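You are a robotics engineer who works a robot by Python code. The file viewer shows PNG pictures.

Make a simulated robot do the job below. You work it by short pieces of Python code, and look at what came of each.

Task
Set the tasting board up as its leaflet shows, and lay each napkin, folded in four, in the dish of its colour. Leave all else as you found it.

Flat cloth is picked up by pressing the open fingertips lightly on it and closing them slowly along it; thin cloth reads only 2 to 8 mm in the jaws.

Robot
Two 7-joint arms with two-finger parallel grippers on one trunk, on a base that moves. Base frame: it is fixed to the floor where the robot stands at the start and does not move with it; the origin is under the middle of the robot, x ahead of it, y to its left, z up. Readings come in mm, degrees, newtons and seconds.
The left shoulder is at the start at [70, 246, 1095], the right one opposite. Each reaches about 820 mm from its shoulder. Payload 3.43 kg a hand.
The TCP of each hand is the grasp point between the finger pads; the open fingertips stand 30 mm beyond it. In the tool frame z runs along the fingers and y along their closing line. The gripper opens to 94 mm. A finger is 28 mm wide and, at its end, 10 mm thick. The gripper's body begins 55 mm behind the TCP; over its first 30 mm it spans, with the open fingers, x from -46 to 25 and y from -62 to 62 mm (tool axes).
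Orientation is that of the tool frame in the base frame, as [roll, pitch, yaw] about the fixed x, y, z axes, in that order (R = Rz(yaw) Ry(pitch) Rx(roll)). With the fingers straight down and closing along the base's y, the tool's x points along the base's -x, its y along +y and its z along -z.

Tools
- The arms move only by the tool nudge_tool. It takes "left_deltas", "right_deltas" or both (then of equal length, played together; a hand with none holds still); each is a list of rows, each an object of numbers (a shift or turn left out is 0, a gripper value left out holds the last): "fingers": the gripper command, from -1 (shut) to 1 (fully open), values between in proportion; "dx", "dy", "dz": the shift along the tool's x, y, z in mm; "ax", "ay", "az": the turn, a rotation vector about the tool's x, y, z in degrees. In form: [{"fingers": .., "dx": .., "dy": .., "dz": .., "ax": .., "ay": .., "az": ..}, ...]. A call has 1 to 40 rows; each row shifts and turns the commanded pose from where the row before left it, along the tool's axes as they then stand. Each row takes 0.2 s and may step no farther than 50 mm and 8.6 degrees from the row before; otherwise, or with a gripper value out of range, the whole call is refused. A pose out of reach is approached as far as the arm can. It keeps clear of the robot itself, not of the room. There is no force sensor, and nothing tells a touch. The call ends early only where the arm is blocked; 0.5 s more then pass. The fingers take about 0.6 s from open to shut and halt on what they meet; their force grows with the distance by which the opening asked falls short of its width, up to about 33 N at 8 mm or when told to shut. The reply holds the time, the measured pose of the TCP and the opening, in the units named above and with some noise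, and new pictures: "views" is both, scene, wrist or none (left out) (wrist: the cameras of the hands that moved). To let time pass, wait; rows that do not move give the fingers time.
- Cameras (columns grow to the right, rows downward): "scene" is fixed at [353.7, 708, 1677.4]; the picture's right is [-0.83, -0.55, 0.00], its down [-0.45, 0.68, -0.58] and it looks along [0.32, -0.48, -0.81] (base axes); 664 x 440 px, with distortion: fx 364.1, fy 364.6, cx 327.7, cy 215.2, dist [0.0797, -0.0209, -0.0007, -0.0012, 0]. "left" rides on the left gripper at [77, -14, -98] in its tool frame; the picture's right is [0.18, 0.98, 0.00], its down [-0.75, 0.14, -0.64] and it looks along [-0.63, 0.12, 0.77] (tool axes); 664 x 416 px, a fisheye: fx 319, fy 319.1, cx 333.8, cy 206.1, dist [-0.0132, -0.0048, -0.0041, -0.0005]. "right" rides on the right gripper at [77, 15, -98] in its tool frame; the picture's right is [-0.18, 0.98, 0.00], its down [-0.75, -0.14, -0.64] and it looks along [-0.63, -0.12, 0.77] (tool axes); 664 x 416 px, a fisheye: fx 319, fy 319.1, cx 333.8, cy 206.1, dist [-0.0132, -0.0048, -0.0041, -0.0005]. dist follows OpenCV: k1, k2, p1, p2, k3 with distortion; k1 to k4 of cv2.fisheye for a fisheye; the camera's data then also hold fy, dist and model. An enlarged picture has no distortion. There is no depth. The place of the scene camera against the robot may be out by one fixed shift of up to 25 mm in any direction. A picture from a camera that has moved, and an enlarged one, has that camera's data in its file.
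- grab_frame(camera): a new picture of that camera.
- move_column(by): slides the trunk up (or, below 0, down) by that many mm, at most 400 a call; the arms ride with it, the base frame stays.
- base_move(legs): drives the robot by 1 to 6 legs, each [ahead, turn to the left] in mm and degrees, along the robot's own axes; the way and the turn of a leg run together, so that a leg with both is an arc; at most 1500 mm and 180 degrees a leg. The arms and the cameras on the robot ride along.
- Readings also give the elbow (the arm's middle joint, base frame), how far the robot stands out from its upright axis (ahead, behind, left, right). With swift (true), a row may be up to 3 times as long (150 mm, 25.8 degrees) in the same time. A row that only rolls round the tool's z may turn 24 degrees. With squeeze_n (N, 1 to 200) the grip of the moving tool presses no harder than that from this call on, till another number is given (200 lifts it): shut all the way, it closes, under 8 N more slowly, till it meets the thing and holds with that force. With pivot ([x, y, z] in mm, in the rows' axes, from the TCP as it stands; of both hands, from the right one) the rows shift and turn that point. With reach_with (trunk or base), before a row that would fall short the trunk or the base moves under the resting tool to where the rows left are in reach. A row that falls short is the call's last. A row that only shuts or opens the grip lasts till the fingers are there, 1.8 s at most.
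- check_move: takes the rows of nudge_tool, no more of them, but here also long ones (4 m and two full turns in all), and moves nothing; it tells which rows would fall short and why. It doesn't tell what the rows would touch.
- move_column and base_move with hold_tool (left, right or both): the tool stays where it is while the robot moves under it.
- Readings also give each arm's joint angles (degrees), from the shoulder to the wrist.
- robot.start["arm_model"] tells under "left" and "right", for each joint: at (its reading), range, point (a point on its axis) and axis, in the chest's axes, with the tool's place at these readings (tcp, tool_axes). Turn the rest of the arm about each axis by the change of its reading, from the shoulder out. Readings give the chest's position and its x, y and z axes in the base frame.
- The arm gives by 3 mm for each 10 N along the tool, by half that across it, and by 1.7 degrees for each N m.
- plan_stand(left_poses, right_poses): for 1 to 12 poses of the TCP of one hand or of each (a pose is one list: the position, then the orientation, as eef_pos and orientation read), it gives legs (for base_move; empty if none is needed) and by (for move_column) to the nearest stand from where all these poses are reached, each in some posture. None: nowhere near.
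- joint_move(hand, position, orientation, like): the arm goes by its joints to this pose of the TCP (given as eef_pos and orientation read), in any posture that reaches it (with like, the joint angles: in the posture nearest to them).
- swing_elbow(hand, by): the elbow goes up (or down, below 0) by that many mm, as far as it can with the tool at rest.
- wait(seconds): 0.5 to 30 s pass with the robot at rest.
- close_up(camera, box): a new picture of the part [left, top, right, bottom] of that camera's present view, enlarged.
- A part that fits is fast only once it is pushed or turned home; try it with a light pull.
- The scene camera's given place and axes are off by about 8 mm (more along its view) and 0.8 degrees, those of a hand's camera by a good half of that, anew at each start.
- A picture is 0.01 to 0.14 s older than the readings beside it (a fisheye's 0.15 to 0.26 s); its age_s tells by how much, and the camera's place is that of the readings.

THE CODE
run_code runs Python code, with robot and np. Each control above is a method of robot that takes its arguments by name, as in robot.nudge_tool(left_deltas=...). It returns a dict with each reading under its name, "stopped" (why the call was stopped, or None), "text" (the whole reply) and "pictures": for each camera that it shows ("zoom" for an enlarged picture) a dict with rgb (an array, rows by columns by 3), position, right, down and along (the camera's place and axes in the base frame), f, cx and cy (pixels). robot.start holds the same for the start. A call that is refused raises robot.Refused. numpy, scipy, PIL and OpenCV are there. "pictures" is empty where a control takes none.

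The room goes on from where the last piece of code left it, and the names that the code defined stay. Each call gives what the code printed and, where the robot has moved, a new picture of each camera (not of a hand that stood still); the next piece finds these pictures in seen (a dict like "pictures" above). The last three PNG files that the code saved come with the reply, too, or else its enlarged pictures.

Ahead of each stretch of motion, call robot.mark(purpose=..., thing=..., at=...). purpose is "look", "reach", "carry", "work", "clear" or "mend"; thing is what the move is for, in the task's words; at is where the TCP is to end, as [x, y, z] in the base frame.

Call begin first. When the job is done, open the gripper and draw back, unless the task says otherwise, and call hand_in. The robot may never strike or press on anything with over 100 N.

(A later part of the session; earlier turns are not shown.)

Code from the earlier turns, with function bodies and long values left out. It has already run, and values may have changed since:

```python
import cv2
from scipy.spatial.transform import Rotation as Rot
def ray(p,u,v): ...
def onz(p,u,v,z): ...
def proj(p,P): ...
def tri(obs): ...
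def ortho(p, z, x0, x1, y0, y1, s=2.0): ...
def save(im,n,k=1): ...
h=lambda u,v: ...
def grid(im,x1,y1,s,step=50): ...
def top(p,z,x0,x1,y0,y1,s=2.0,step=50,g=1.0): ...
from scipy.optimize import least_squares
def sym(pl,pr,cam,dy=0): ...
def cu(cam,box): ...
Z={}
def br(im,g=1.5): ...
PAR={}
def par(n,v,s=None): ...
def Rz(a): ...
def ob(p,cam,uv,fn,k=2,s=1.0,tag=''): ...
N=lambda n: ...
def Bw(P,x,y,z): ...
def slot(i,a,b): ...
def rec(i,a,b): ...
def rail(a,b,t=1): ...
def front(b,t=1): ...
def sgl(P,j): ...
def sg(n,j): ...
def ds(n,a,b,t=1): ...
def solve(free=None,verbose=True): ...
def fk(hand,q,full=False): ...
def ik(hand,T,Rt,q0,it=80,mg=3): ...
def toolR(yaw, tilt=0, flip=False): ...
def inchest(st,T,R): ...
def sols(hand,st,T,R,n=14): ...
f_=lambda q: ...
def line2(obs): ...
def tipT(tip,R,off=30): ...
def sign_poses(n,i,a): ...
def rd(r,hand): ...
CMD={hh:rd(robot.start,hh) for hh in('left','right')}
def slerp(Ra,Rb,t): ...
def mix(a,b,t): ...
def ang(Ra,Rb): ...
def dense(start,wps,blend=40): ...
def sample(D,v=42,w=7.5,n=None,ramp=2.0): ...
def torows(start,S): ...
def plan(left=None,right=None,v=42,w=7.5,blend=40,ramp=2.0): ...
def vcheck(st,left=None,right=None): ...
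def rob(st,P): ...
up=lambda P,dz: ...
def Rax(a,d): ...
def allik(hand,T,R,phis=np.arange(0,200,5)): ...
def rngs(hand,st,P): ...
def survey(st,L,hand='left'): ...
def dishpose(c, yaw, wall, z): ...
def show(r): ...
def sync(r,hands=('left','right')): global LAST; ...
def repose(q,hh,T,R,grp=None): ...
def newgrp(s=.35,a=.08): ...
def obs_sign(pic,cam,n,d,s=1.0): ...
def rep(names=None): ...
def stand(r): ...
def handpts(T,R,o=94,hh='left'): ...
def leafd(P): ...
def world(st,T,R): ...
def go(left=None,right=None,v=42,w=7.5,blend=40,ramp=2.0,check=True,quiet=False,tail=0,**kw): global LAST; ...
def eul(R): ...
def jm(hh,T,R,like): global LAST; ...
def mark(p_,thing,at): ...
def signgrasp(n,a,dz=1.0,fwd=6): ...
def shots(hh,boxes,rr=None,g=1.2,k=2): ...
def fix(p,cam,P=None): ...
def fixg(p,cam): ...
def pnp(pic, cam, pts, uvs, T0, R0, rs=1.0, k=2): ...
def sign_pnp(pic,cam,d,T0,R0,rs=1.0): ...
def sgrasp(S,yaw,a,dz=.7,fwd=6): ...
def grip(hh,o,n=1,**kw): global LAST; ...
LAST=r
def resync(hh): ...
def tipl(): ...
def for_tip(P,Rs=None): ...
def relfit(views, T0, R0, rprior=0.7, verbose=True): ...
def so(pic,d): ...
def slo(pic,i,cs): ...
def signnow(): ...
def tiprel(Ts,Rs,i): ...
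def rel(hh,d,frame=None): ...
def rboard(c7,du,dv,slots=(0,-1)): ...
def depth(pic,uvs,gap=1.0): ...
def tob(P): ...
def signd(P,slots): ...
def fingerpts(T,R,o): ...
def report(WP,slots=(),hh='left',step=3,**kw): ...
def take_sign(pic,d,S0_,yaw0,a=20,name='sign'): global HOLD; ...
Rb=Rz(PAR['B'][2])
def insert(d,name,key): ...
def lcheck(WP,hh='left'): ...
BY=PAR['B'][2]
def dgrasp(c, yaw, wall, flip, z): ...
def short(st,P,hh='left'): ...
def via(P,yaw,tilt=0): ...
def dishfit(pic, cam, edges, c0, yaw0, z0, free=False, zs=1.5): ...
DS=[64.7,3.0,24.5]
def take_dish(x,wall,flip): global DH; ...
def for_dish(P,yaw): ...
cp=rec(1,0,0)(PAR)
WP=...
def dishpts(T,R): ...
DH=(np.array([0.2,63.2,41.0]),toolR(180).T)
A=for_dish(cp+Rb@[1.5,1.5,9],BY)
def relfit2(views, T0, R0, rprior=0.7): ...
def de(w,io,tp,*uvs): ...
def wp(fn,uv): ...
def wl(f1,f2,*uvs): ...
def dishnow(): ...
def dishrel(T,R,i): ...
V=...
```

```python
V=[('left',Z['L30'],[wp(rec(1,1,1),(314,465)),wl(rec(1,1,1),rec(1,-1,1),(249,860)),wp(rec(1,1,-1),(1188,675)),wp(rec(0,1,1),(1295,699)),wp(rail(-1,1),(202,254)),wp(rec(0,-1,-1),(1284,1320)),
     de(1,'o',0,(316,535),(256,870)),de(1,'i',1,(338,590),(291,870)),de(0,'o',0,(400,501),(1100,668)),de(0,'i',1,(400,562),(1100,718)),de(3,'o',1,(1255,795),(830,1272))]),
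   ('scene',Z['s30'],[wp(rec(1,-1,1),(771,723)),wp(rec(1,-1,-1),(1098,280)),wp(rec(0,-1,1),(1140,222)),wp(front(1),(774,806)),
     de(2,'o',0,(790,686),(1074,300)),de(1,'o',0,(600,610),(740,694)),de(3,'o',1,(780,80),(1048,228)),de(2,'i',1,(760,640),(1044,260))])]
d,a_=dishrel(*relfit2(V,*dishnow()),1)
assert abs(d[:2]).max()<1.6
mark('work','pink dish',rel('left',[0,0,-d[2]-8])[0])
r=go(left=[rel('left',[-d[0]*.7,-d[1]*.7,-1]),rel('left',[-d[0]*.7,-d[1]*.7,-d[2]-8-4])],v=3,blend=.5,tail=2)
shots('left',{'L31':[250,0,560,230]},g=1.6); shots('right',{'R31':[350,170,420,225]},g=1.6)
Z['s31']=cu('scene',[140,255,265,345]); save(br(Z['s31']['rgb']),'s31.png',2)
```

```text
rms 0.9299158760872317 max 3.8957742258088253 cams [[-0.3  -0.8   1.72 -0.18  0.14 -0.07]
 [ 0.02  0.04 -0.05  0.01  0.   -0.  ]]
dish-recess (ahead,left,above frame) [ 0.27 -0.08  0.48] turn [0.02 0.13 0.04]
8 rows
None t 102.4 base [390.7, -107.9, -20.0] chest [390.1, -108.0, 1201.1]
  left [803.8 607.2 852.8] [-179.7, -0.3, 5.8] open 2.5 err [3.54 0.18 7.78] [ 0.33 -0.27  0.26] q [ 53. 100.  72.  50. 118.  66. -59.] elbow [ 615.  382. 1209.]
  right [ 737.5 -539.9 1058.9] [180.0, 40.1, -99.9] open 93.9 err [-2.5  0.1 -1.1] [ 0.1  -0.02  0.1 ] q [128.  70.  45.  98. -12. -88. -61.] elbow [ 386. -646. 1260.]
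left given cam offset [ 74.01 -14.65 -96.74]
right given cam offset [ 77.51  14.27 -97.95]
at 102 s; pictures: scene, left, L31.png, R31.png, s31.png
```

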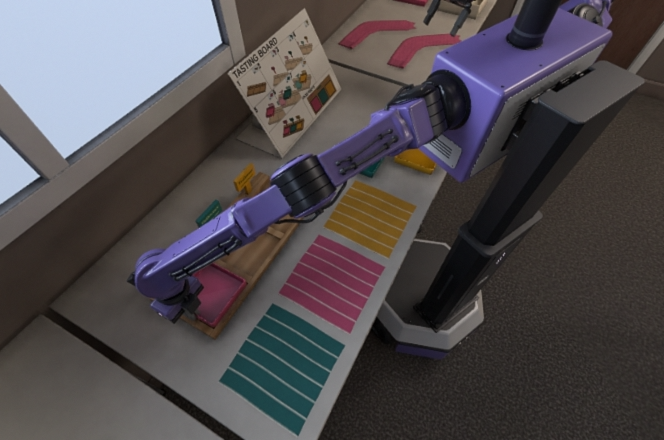

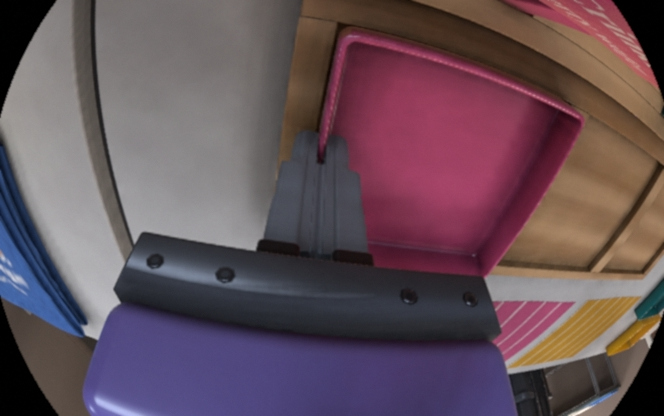

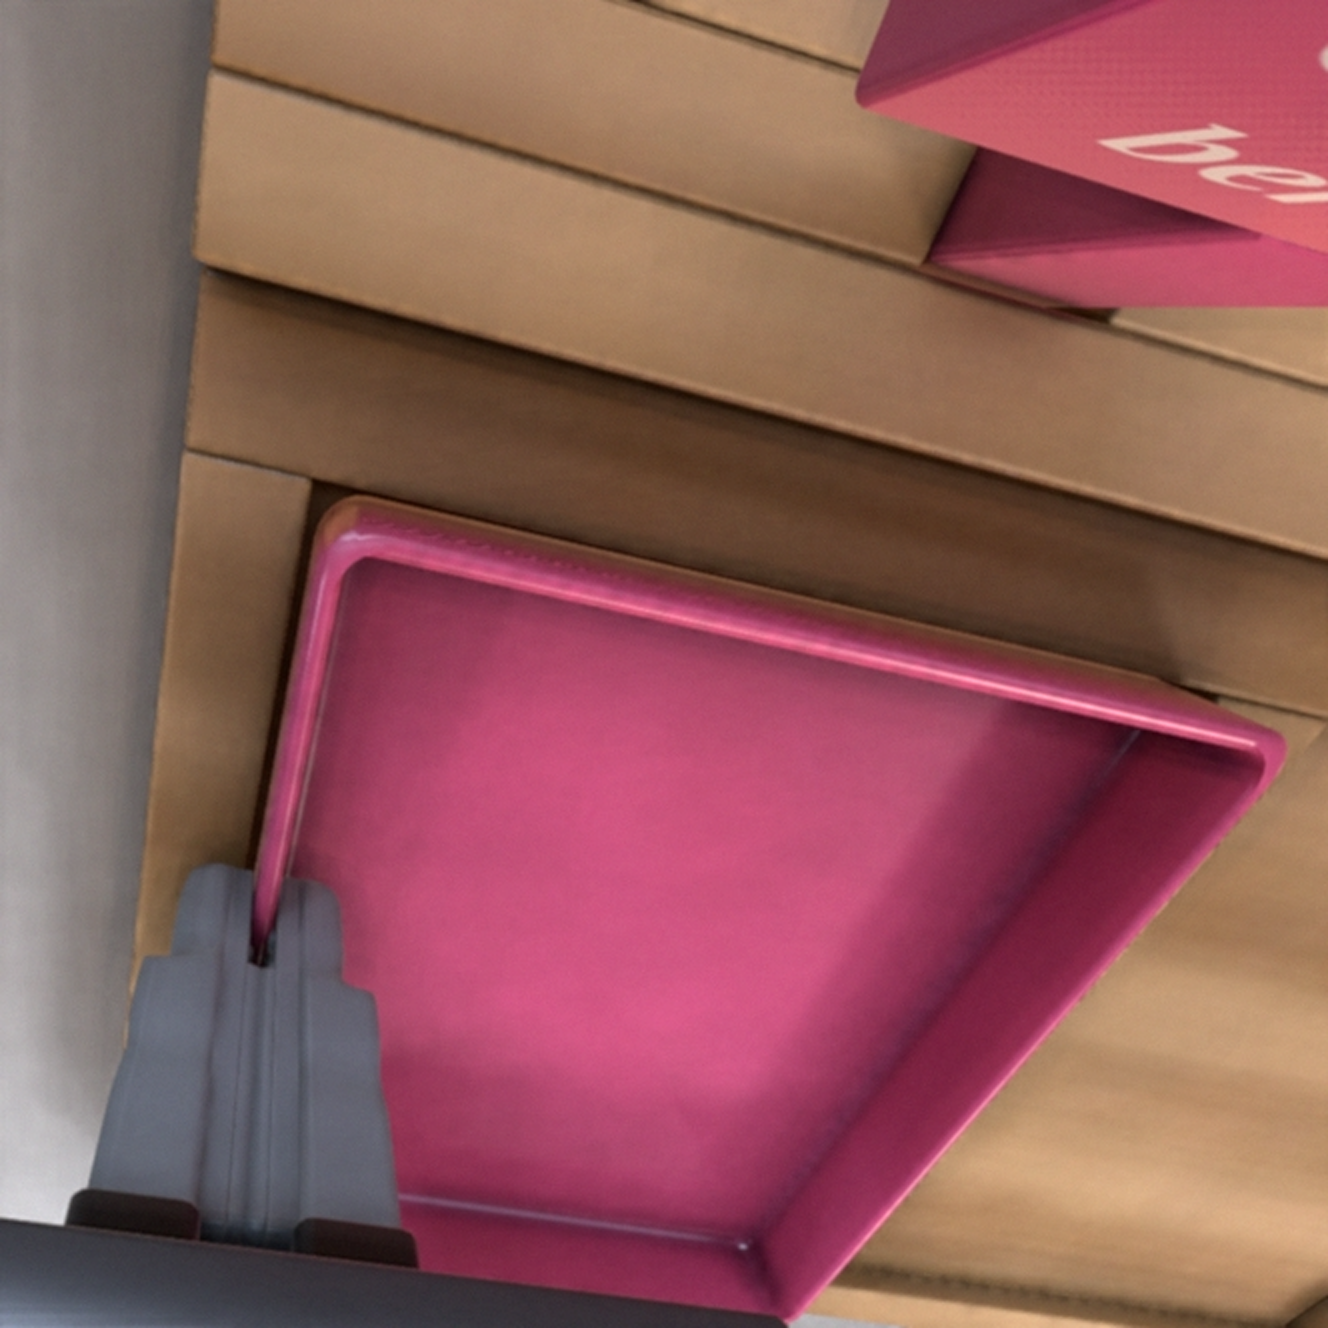

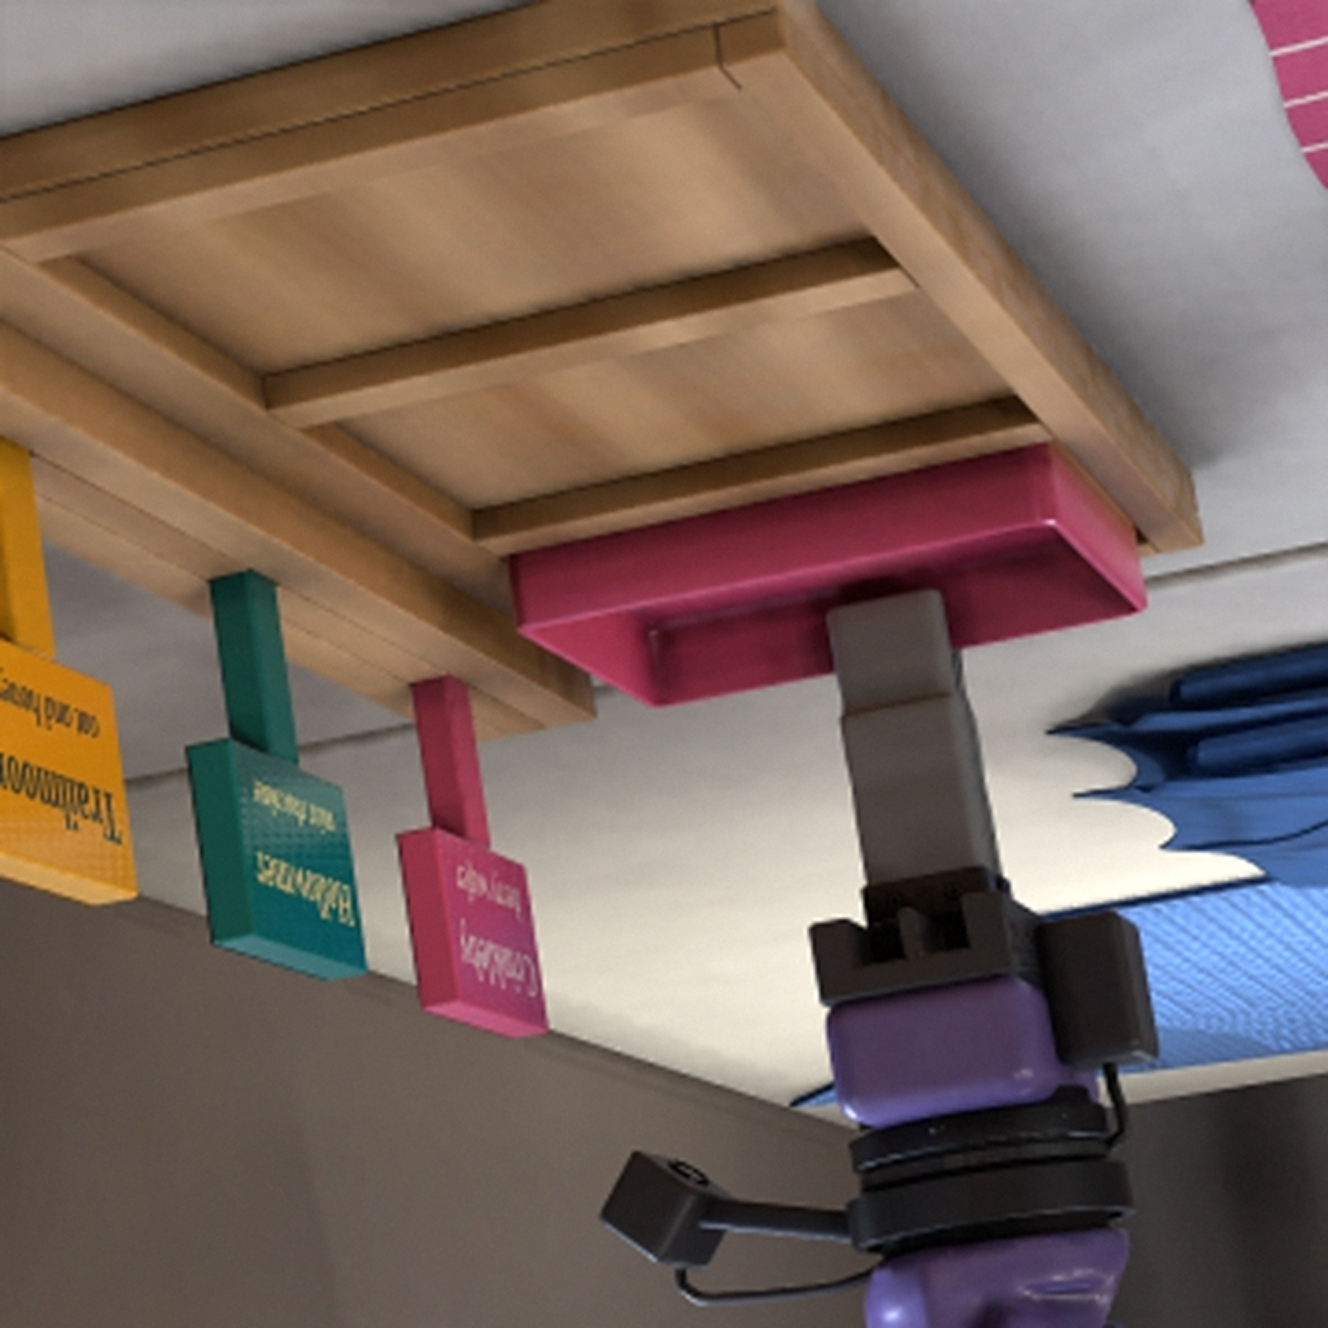

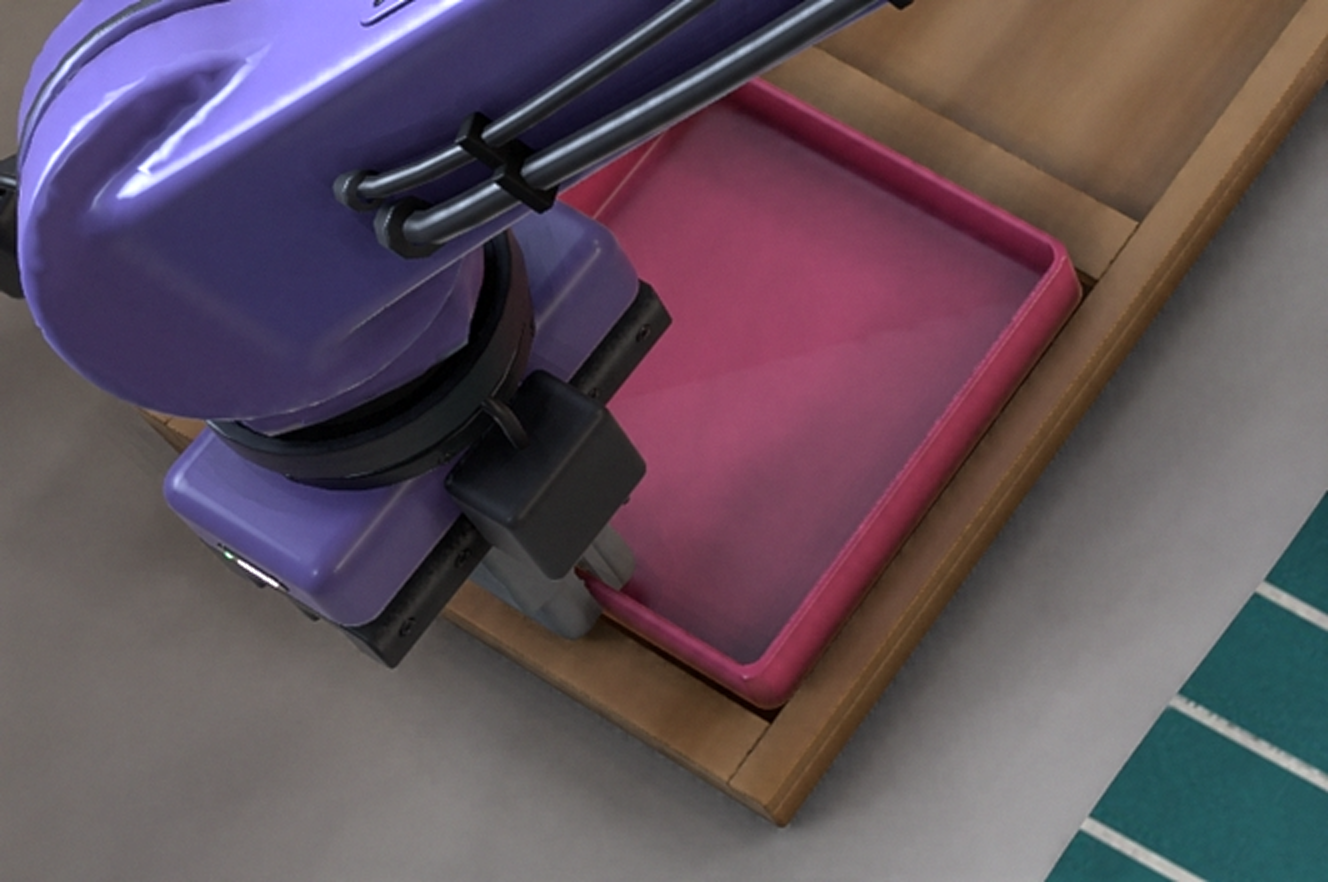

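```python
V=[('left',Z['L31'],[wp(rec(1,1,1),(310,479)),wl(rec(1,1,1),rec(1,-1,1),(246,860)),wp(rec(1,1,-1),(1219,697)),wp(rail(-1,1),(195,260)),
     de(1,'o',0,(316,535),(256,870)),de(1,'i',1,(338,590),(291,870)),de(0,'i',1,(400,562),(1100,719)),de(3,'o',1,(1260,797),(832,1276))]),
   ('right',Z['R31'],[wp(rec(0,1,1),(473,541)),wp(rec(0,-1,1),(1042,418)),wp(rec(-1,1,1),(266,410)),wp(rec(-1,-1,1),(901,264)),wp(front(1),(1203,542)),wp(front(-1),(786,43)),wp(rec(1,-1,1),(1152,541)),
     de(1,'o',1,(670,705),(1130,614)),de(0,'o',1,(530,639),(640,701)),de(3,'i',1,(545,624),(1035,529))]),
   ('scene',Z['s31'],[wp(rec(1,-1,1),(771,723)),wp(rec(1,-1,-1),(1098,280)),wp(rec(0,-1,1),(1140,222)),wp(front(1),(774,806)),
     de(3,'o',1,(785,90),(1053,235)),de(2,'i',1,(766,648),(1047,268))])]
d,a_=dishrel(*relfit2(V,*dishnow()),1)
```

```text
rms 0.9102771364575 max 3.8396867328523547 cams [[ 0.68 -2.39  0.27 -0.1   0.63  0.05]
 [ 1.31  2.7   1.25 -0.19  0.16 -0.  ]
 [ 0.02  0.09 -0.03  0.02  0.    0.  ]]
dish-recess (ahead,left,above frame) [ 1.07 -0.61 -6.07] turn [-0.1   0.28  0.31]
at 102 s; pictures: none, as the robot has not moved
```

```python
r=go(left=[rel('left',[-1,0,-4])],v=2,tail=2)
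shots('left',{'L32':[250,0,560,230]},g=1.6); shots('right',{'R32':[350,170,420,225]},g=1.6)
Z['s32']=cu('scene',[140,255,265,345])
def shift(a,b,box):
    x0,y0,x1,y1=box; A=cv2.cvtColor(a['rgb'],cv2.COLOR_RGB2GRAY).astype(np.float32); B=cv2.cvtColor(b['rgb'],cv2.COLOR_RGB2GRAY).astype(np.float32)
    M=np.eye(2,3,dtype=np.float32); M[:,2]=[x0,y0]
    _,M=cv2.findTransformECC(A[y0:y1,x0:x1],B,M,cv2.MOTION_TRANSLATION,(3,100,1e-5),None,3); return M[:,2]-[x0,y0]
print('scene rim near-left',shift(Z['s31'],Z['s32'],(360,315,400,345)),'near-right',shift(Z['s31'],Z['s32'],(505,108,535,135)))
print('right: board',shift(Z['R31'],Z['R32'],(100,160,200,240)),'dish far-left',shift(Z['R31'],Z['R32'],(305,335,350,360)),'near-left',shift(Z['R31'],Z['R32'],(545,290,580,315)),'near-right',shift(Z['R31'],Z['R32'],(505,250,540,275)))
im=np.hstack([Z[k]['rgb'][190:380,230:620] for k in('R31','R32')]); save(br(im,1.6),'cmp.png',2)
```

```text
6 rows
None t 103.7 base [390.8, -107.9, -20.1] chest [390.7, -110.6, 1200.4]
  left [801.7 606.7 854. ] [-179.7, -0.3, 5.9] open 2.5 err [ 2.43 -0.23 12.98] [ 0.33 -0.27  0.36] q [ 53. 100.  72.  49. 119.  66. -59.] elbow [ 619.  380. 1208.]
  right [ 736.6 -541.1 1058.7] [-180.0, 40.1, -99.9] open 93.9 err [-3.4 -1.1 -1.3] [ 0.1  -0.02  0.1 ] q [128.  70.  45.  98. -12. -88. -61.] elbow [ 384. -646. 1258.]
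left given cam offset [ 76.26 -13.69 -96.03]
right given cam offset [ 76.45  13.41 -96.93]
scene rim near-left [1.3  0.28] near-right [0.94 0.1 ]
right: board [ 0.28 -0.76] dish far-left [ 1.31 -1.81] near-left [ 1.13 -1.88] near-right [ 1.04 -1.56]
at 104 s; pictures: scene, L32.png, R32.png, cmp.png
```

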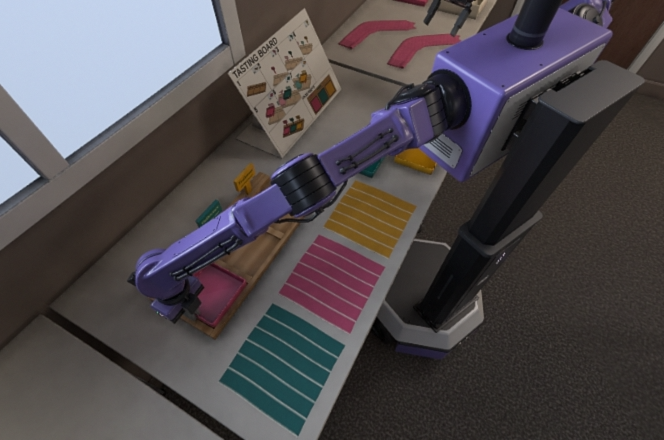

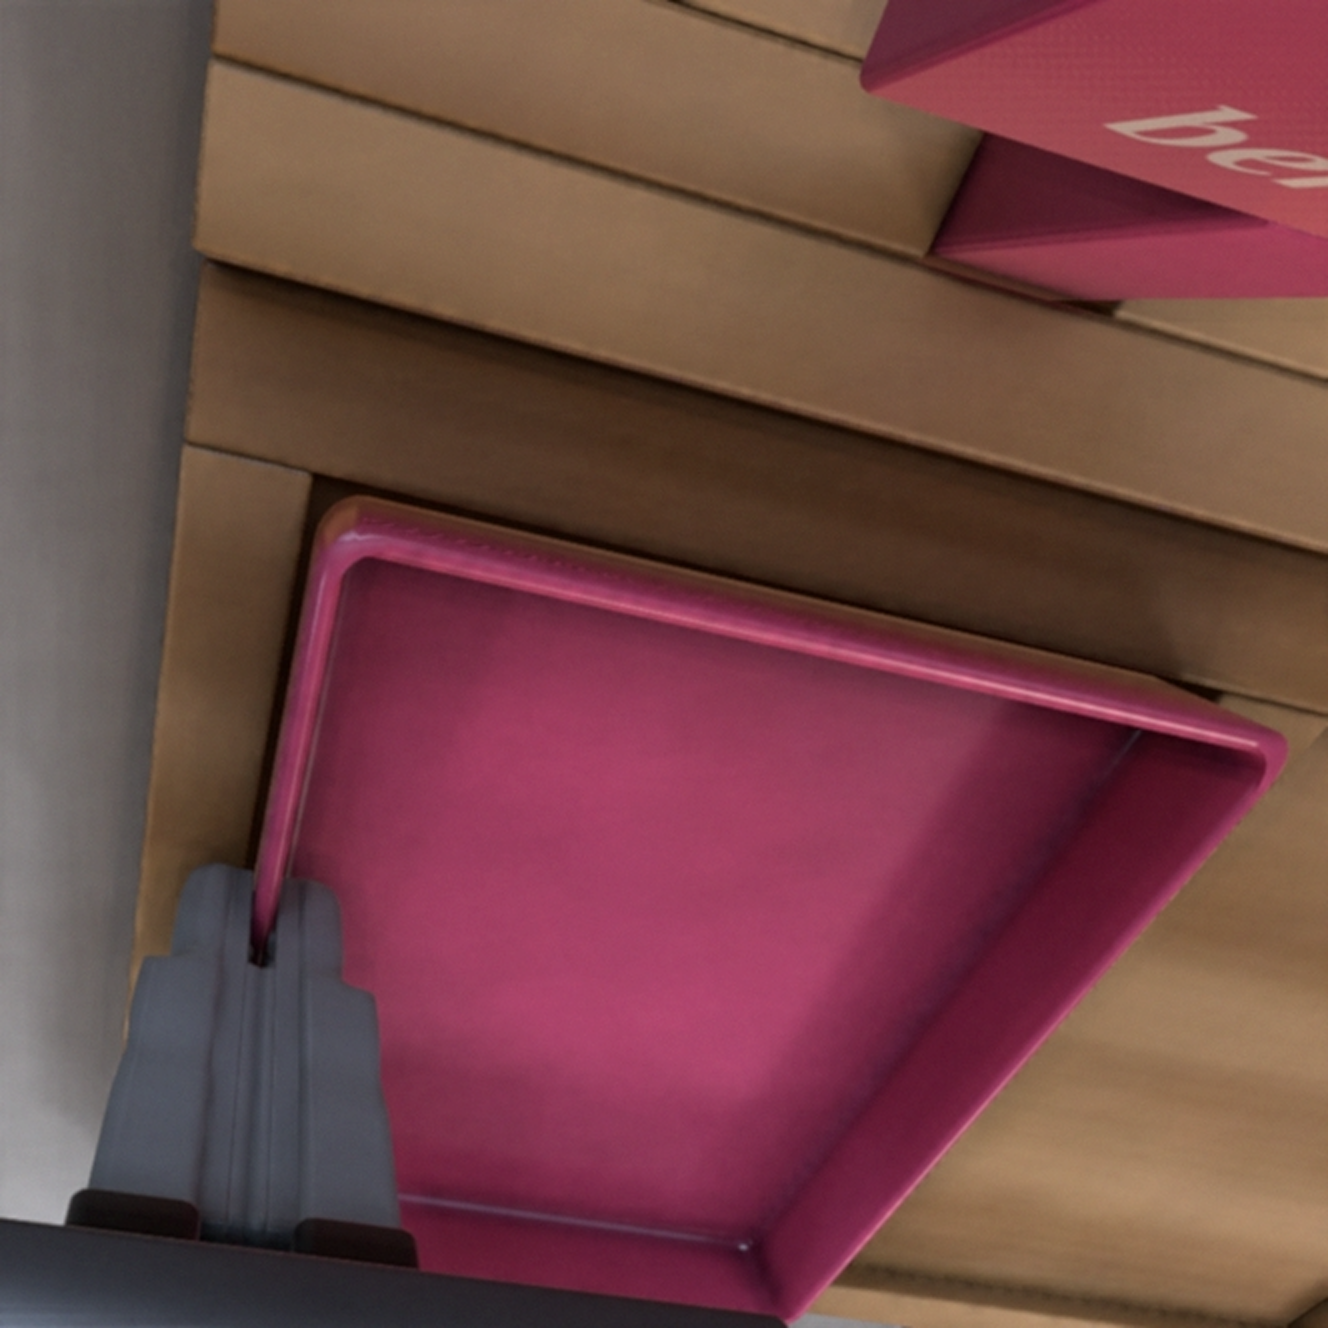

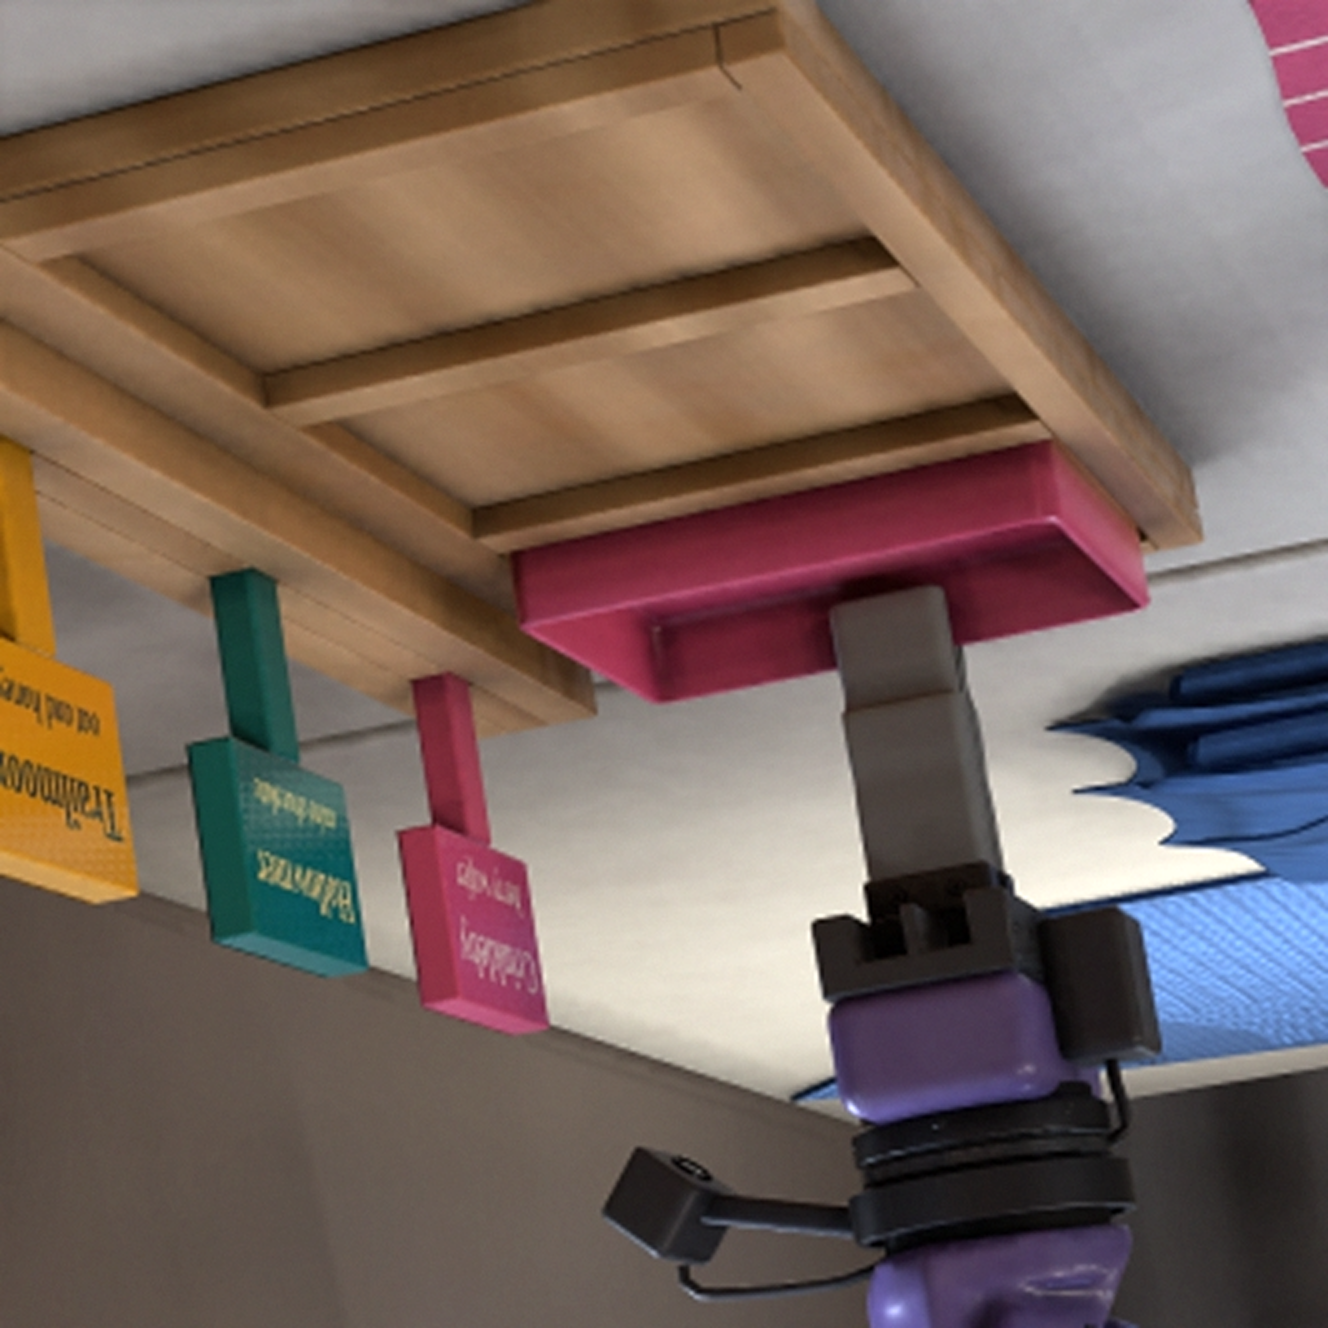

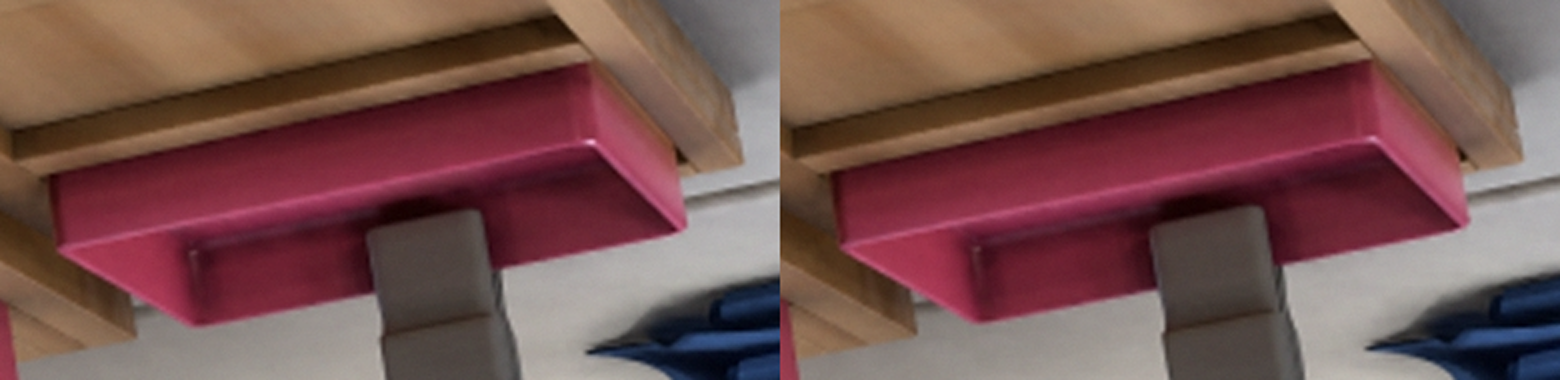

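```python
r=go(left=[rel('left',[0,0,10])],v=5,tail=1)
Z['s33']=cu('scene',[140,255,265,345])
mark('clear','pink dish',CMD['left'][0]+[0,0,50]); r=grip('left',22)
Z['s34']=cu('scene',[140,255,265,345]); print('rim shift on release',shift(Z['s33'],Z['s34'],(360,315,400,345)),shift(Z['s33'],Z['s34'],(505,108,535,135)))
T0,R0=CMD['left']; D=PAR['Dt']; Gt=dgrasp(D,D[2],3,0,842)
WP=[(T0+[0,0,50],R0),(np.array([815,380,905.]),R0),(np.array([830,100,900.]),Gt[1]),(Gt[0]+[0,0,55],Gt[1],36),(Gt[0]+[0,0,26],Gt[1],36)]
report(WP,[-1,0,1],blend=40,ramp=3,step=3)
Pt=dgrasp(rec(0,0,0)(PAR),BY,3,0,853)
print(lcheck([w[:2] for w in WP]+[Gt,up(Gt,55),via([830,60,900],186),up(Pt,45),Pt]))
```

```text
5 rows
None t 105.1 base [390.7, -107.9, -20.0] chest [392.0, -105.9, 1199.8]
  left [800.9 606.6 852.4] [-179.9, -0.1, 5.7] open 2.5 err [ 1.63 -0.33  1.38] [ 0.11 -0.09  0.15] q [ 53. 101.  73.  51. 117.  66. -58.] elbow [ 615.  383. 1210.]
  right [ 738.5 -538.2 1060.1] [-180.0, 39.9, -99.9] open 93.9 err [-1.5  1.8  0.1] [-0.1   0.02  0.1 ] q [129.  70.  45.  98. -12. -88. -61.] elbow [ 384. -646. 1260.]
None t 105.6 base [390.7, -107.9, -20.0] chest [391.6, -106.3, 1199.9]
  left [800.6 606.7 852.6] [-179.9, -0.1, 5.7] open 22.4 err [ 1.33 -0.23  1.58] [ 0.11 -0.09  0.15] q [ 53. 101.  73.  51. 117.  66. -58.] elbow [ 612.  381. 1207.]
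  right [ 738.  -538.6 1059.9] [-180.0, 39.9, -99.9] open 93.9 err [-2.   1.4 -0.1] [-0.1   0.02  0.1 ] q [129.  70.  45.  98. -12. -88. -61.] elbow [ 384. -646. 1260.]
rim shift on release [0.46 0.46] [0.26 0.41]
23 every row is in reach
   [799. 607. 860.] leaf 515 low 830 signs 45.6
   [804. 536. 902.] leaf 454 low 872 signs 79.6
   [813. 415. 904.] leaf 345 low 874 signs 82.7
   [820. 293. 903.] leaf 247 low 873 signs 84.0
   [826. 171. 901.] leaf 169 low 871 signs 83.8
   [815.  51. 899.] leaf 155 low 869 signs 147.2
   [779. -65. 898.] leaf 196 low 868 signs 257.2
   [ 753. -150.  877.] leaf 215 low 847 signs 339.0
every row is in reach
at 106 s; pictures: scene, left, 255_zoom.png, 257_zoom.png
```

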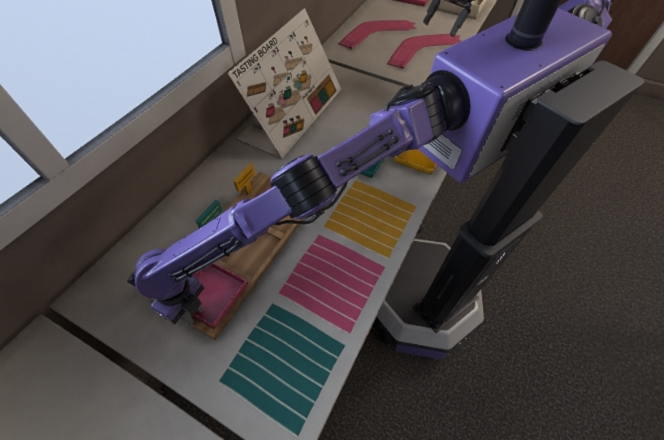

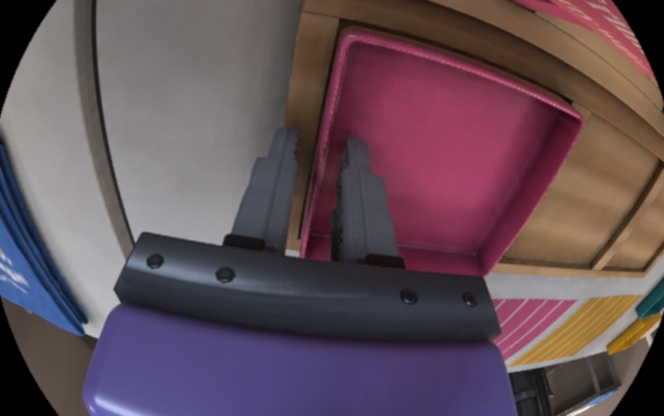

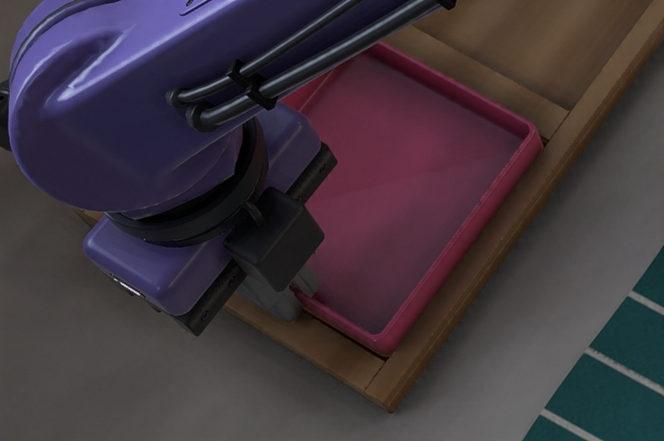

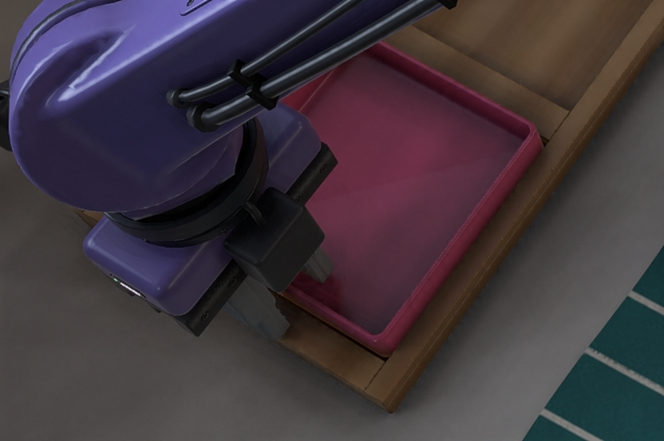

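```python
import inspect
print([(np.round(w[0],1),w[2:] ) for w in WP]); print(Gt[0],Pt[0],D)
mark('reach','teal dish',Gt[0]); r=go(left=WP,blend=40,ramp=3,tail=2)
```

```text
[(array([799.3, 606.9, 901. ]), ()), (array([815., 380., 905.]), ()), (array([830., 100., 900.]), ()), (array([ 752.7, -149.9,  897. ]), (36,)), (array([ 752.7, -149.9,  868. ]), (36,))]
[ 752.73 -149.87  842.  ] [829.19 328.68 853.  ] [745.21 -87.12   6.84]
25 rows
None t 110.8 base [390.7, -107.9, -20.0] chest [389.7, -107.4, 1200.4]
  left [ 754.4 -149.4  868.8] [-179.8, -0.2, 6.9] open 35.2 err [1.67 0.47 0.8 ] [ 0.22 -0.17  0.06] q [ 47.  38. 106. 122.  15. 119.  64.] elbow [ 767.  185. 1039.]
  right [ 737.7 -539.  1059.4] [-180.0, 39.9, -99.9] open 93.9 err [-2.3  1.  -0.6] [-0.1   0.02  0.1 ] q [129.  70.  45.  98. -12. -88. -61.] elbow [ 384. -646. 1260.]
at 111 s; pictures: scene, left
```

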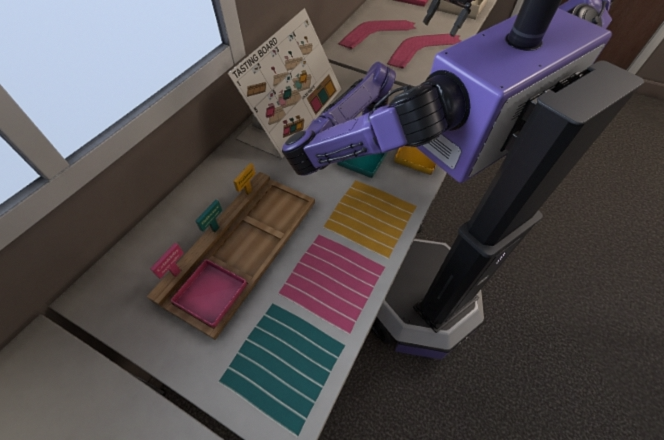

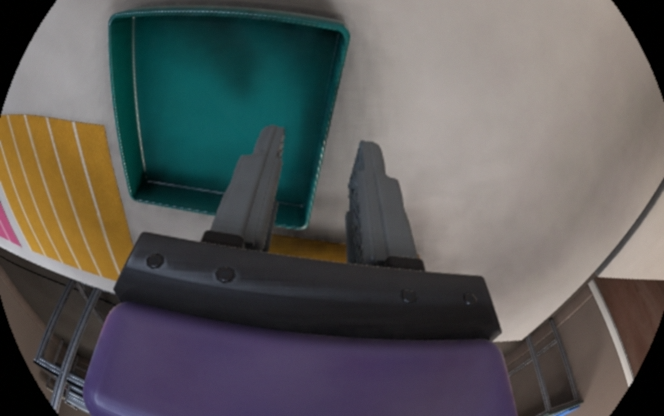

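```python
shots('left',{'td':[85,0,385,240]},g=1.6)
q=fix(Z['td'],'left'); x0=np.r_[PAR['Dt'][:2]]; print(PAR['Dt'],DS)
for w in range(4):
    c=np.r_[x0,824.5]+Rz(PAR['Dt'][2]+90*w)@np.array([DS[0],DS[0],0]); print(w,proj(q,c[None])*2+.5)
```

```text
left given cam offset [ 73.51 -13.95 -97.5 ]
[745.21 -87.12   6.84] [64.7, 3.0, 24.5]
0 [[207.71 295.94]]
1 [[ 495.88 1071.54]]
2 [[1081.71 1154.3 ]]
3 [[1203.83  525.53]]
at 111 s; pictures: td.png
```

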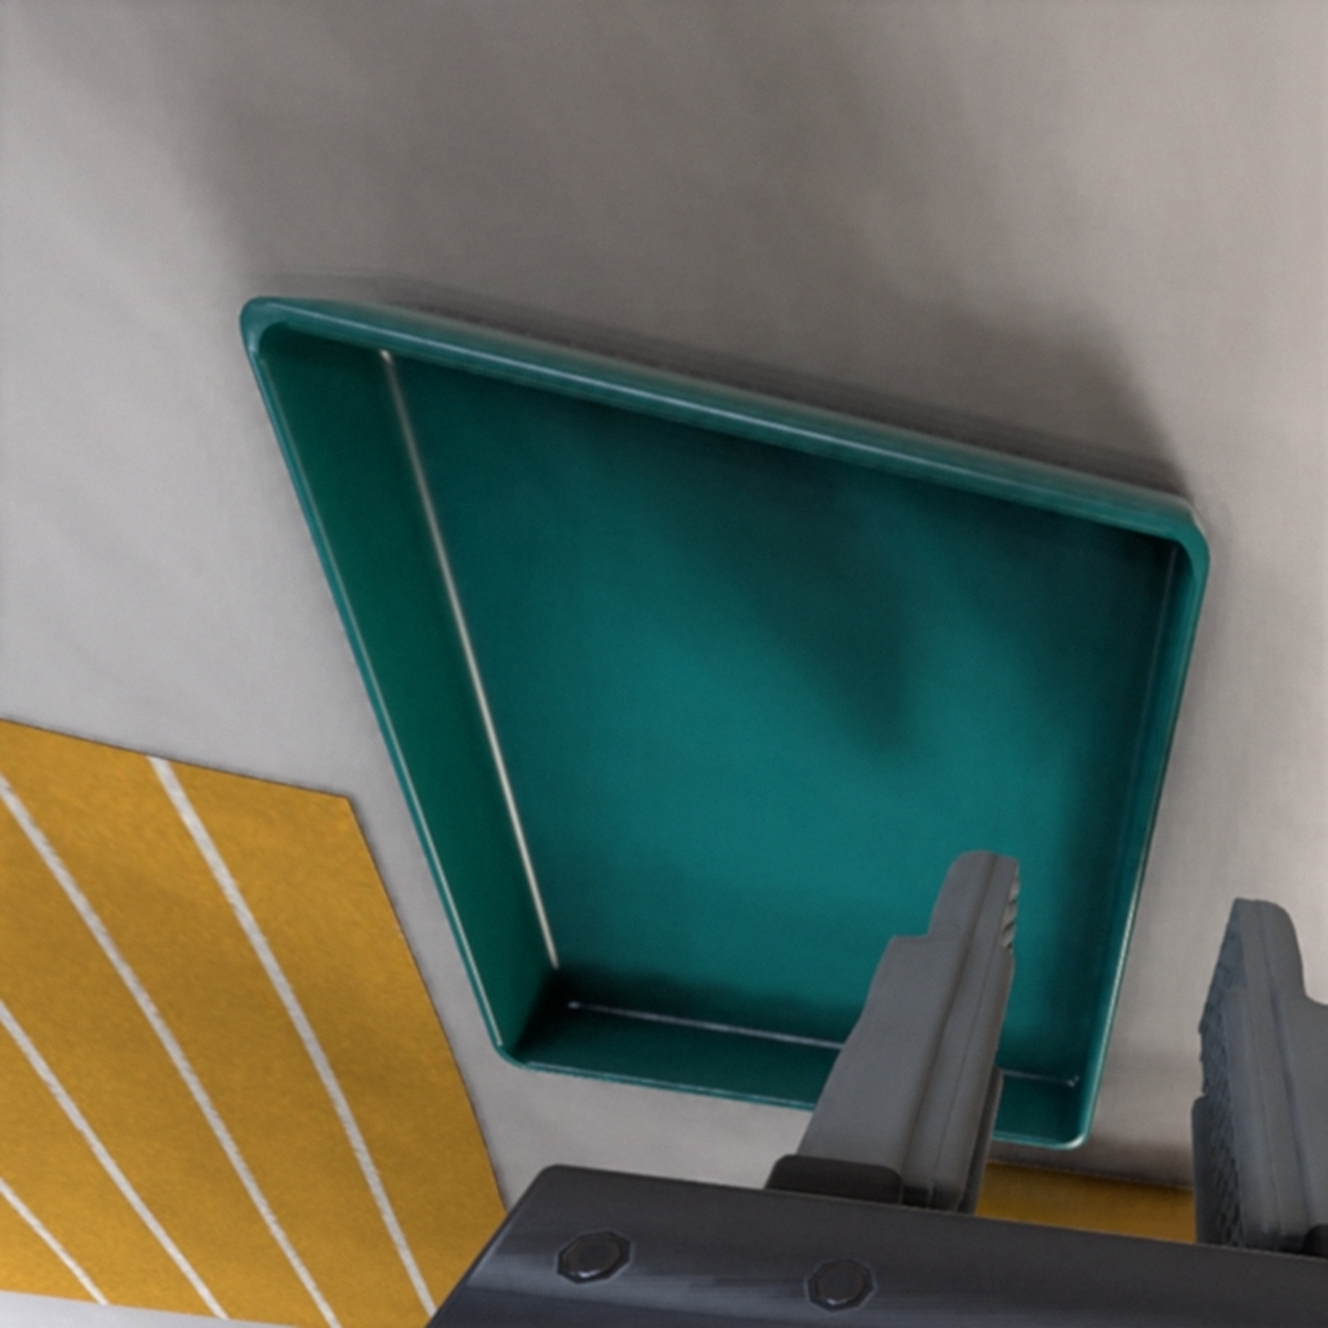

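```python
from scipy.ndimage import map_coordinates, gaussian_filter
def edgeat(pic,a,b,chan):
    # a: 2x px inside, b: outside; half-way crossing of chan
    im=gaussian_filter(chan(pic['rgb'].astype(float)),.6); a=np.array(a,float);b=np.array(b,float)
    t=np.linspace(0,1,200); P=a+(b-a)*t[:,None]; v=map_coordinates(im,[(P[:,1]-.5)/2,(P[:,0]-.5)/2],order=1)
    g=np.abs(np.gradient(gaussian_filter(v,4))); return tuple(P[np.argmax(g)].round(1))
red=lambda I:I[...,0]
E1=[edgeat(Z['td'],(u+6,v),(u-20,v),red) for u,v in[(268,410),(320,552),(375,700),(430,855),(475,980)]]
E3=[edgeat(Z['td'],(u-6,v),(u+20,v),red) for u,v in[(1197,640),(1170,770),(1140,900),(1115,1010)]]
E2=[edgeat(Z['td'],(u,v-6),(u,v+20),red) for u,v in[(560,1072),(680,1088),(790,1103),(1030,1140)]]
print(E1,E3,E2)
x=dishfit(Z['td'],'left',[(1,'o',1,E1),(3,'o',1,E3),(2,'o',1,E2),(0,'i',1,[(400,355),(700,422),(1100,517)])],PAR['Dt'],PAR['Dt'][2],800)
from PIL import Image, ImageDraw
def drawdish(name,cam,T,R,g=1.6,extra=()):
    q=fix(Z[name],cam); im=Image.fromarray(br(Z[name]['rgb'],g).astype('uint8')); im=im.resize((im.width*2,im.height*2),Image.BICUBIC); d=ImageDraw.Draw(im)
    for S,z,col in[(DS[0],DS[2],'red'),(DS[0]-DS[1],DS[2],'yellow'),(DS[0],0,'blue')]:
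        P=np.array([[1,1,0],[-1,1,0],[-1,-1,0],[1,-1,0],[1,1,0]])*S+[0,0,z]; U=proj(q,T+P@R.T)*2+.5; d.line([tuple(u) for u in U],fill=col)
    for P in extra:
        U=proj(q,np.array(P))*2+.5; d.line([tuple(u) for u in U],fill='lime')
    im.save(name+'_o.png')
drawdish('td','left',np.r_[x[:2],x[3]],Rz(x[2]))
```

```text
[(np.float64(265.5), np.float64(410.0)), (np.float64(317.4), np.float64(552.0)), (np.float64(369.5), np.float64(700.0)), (np.float64(431.6), np.float64(855.0)), (np.float64(469.4), np.float64(980.0))] [(np.float64(1193.6), np.float64(640.0)), (np.float64(1165.7), np.float64(770.0)), (np.float64(1139.5), np.float64(900.0)), (np.float64(1109.8), np.float64(1010.0))] [(np.float64(560.0), np.float64(1073.6)), (np.float64(680.0), np.float64(1091.7)), (np.float64(790.0), np.float64(1107.6)), (np.float64(1030.0), np.float64(1141.4))]
dish [746.5  -88.3    6.53 799.2   64.7    3.    24.5 ] res 1.1364469687847674
at 111 s; pictures: td_o.png
```

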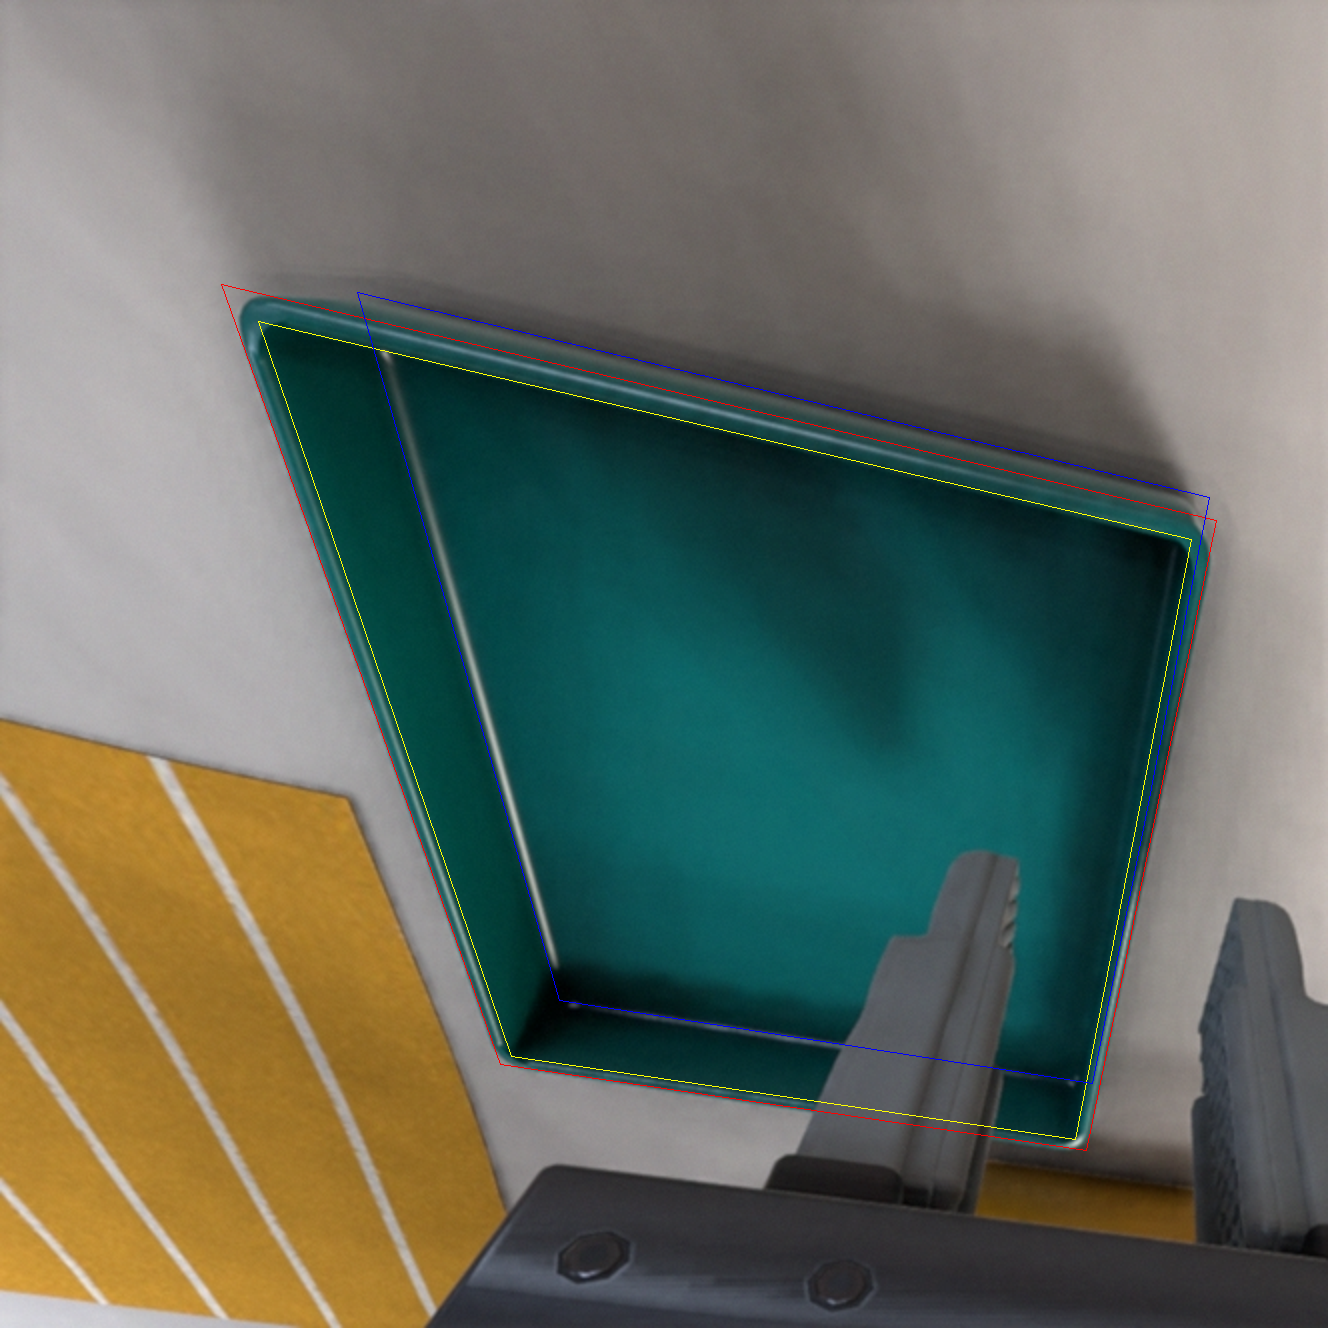

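```python
take_dish(x,3,0)
print(np.degrees(Rot.from_matrix(DH[1]@toolR(180)).as_rotvec()))
```

```text
move [ -0.71  -1.69 -27.2 ]
6 rows
None t 112.6 base [390.7, -107.9, -20.0] chest [389.7, -107.2, 1200.4]
  left [ 752.6 -152.   841. ] [-179.6, -0.2, 6.4] open 23.7 err [-0.25 -0.68 -0.2 ] [ 0.42 -0.15 -0.13] q [ 45.  37. 104. 118.  14. 115.  64.] elbow [ 760.  183. 1028.]
  right [ 737.7 -538.9 1059.5] [-180.0, 39.9, -99.9] open 93.9 err [-2.3  1.1 -0.5] [-0.1   0.02  0.1 ] q [129.  70.  45.  98. -12. -88. -61.] elbow [ 384. -646. 1260.]
None t 113.2 base [390.7, -107.9, -20.0] chest [389.7, -107.2, 1200.4]
  left [ 752.7 -152.2  841.1] [-179.7, -0.2, 6.4] open 2.1 err [-0.15 -0.88 -0.1 ] [ 0.32 -0.16 -0.13] q [ 45.  37. 104. 118.  14. 115.  64.] elbow [ 760.  183. 1028.]
  right [ 737.6 -538.8 1059.5] [-180.0, 39.9, -99.9] open 93.9 err [-2.4  1.2 -0.5] [-0.1   0.02  0.1 ] q [129.  70.  45.  98. -12. -88. -61.] elbow [ 384. -646. 1260.]
[  0.81 -63.97  41.84]
[-0.3  -0.2  -0.13]
at 113 s; pictures: scene, left
```

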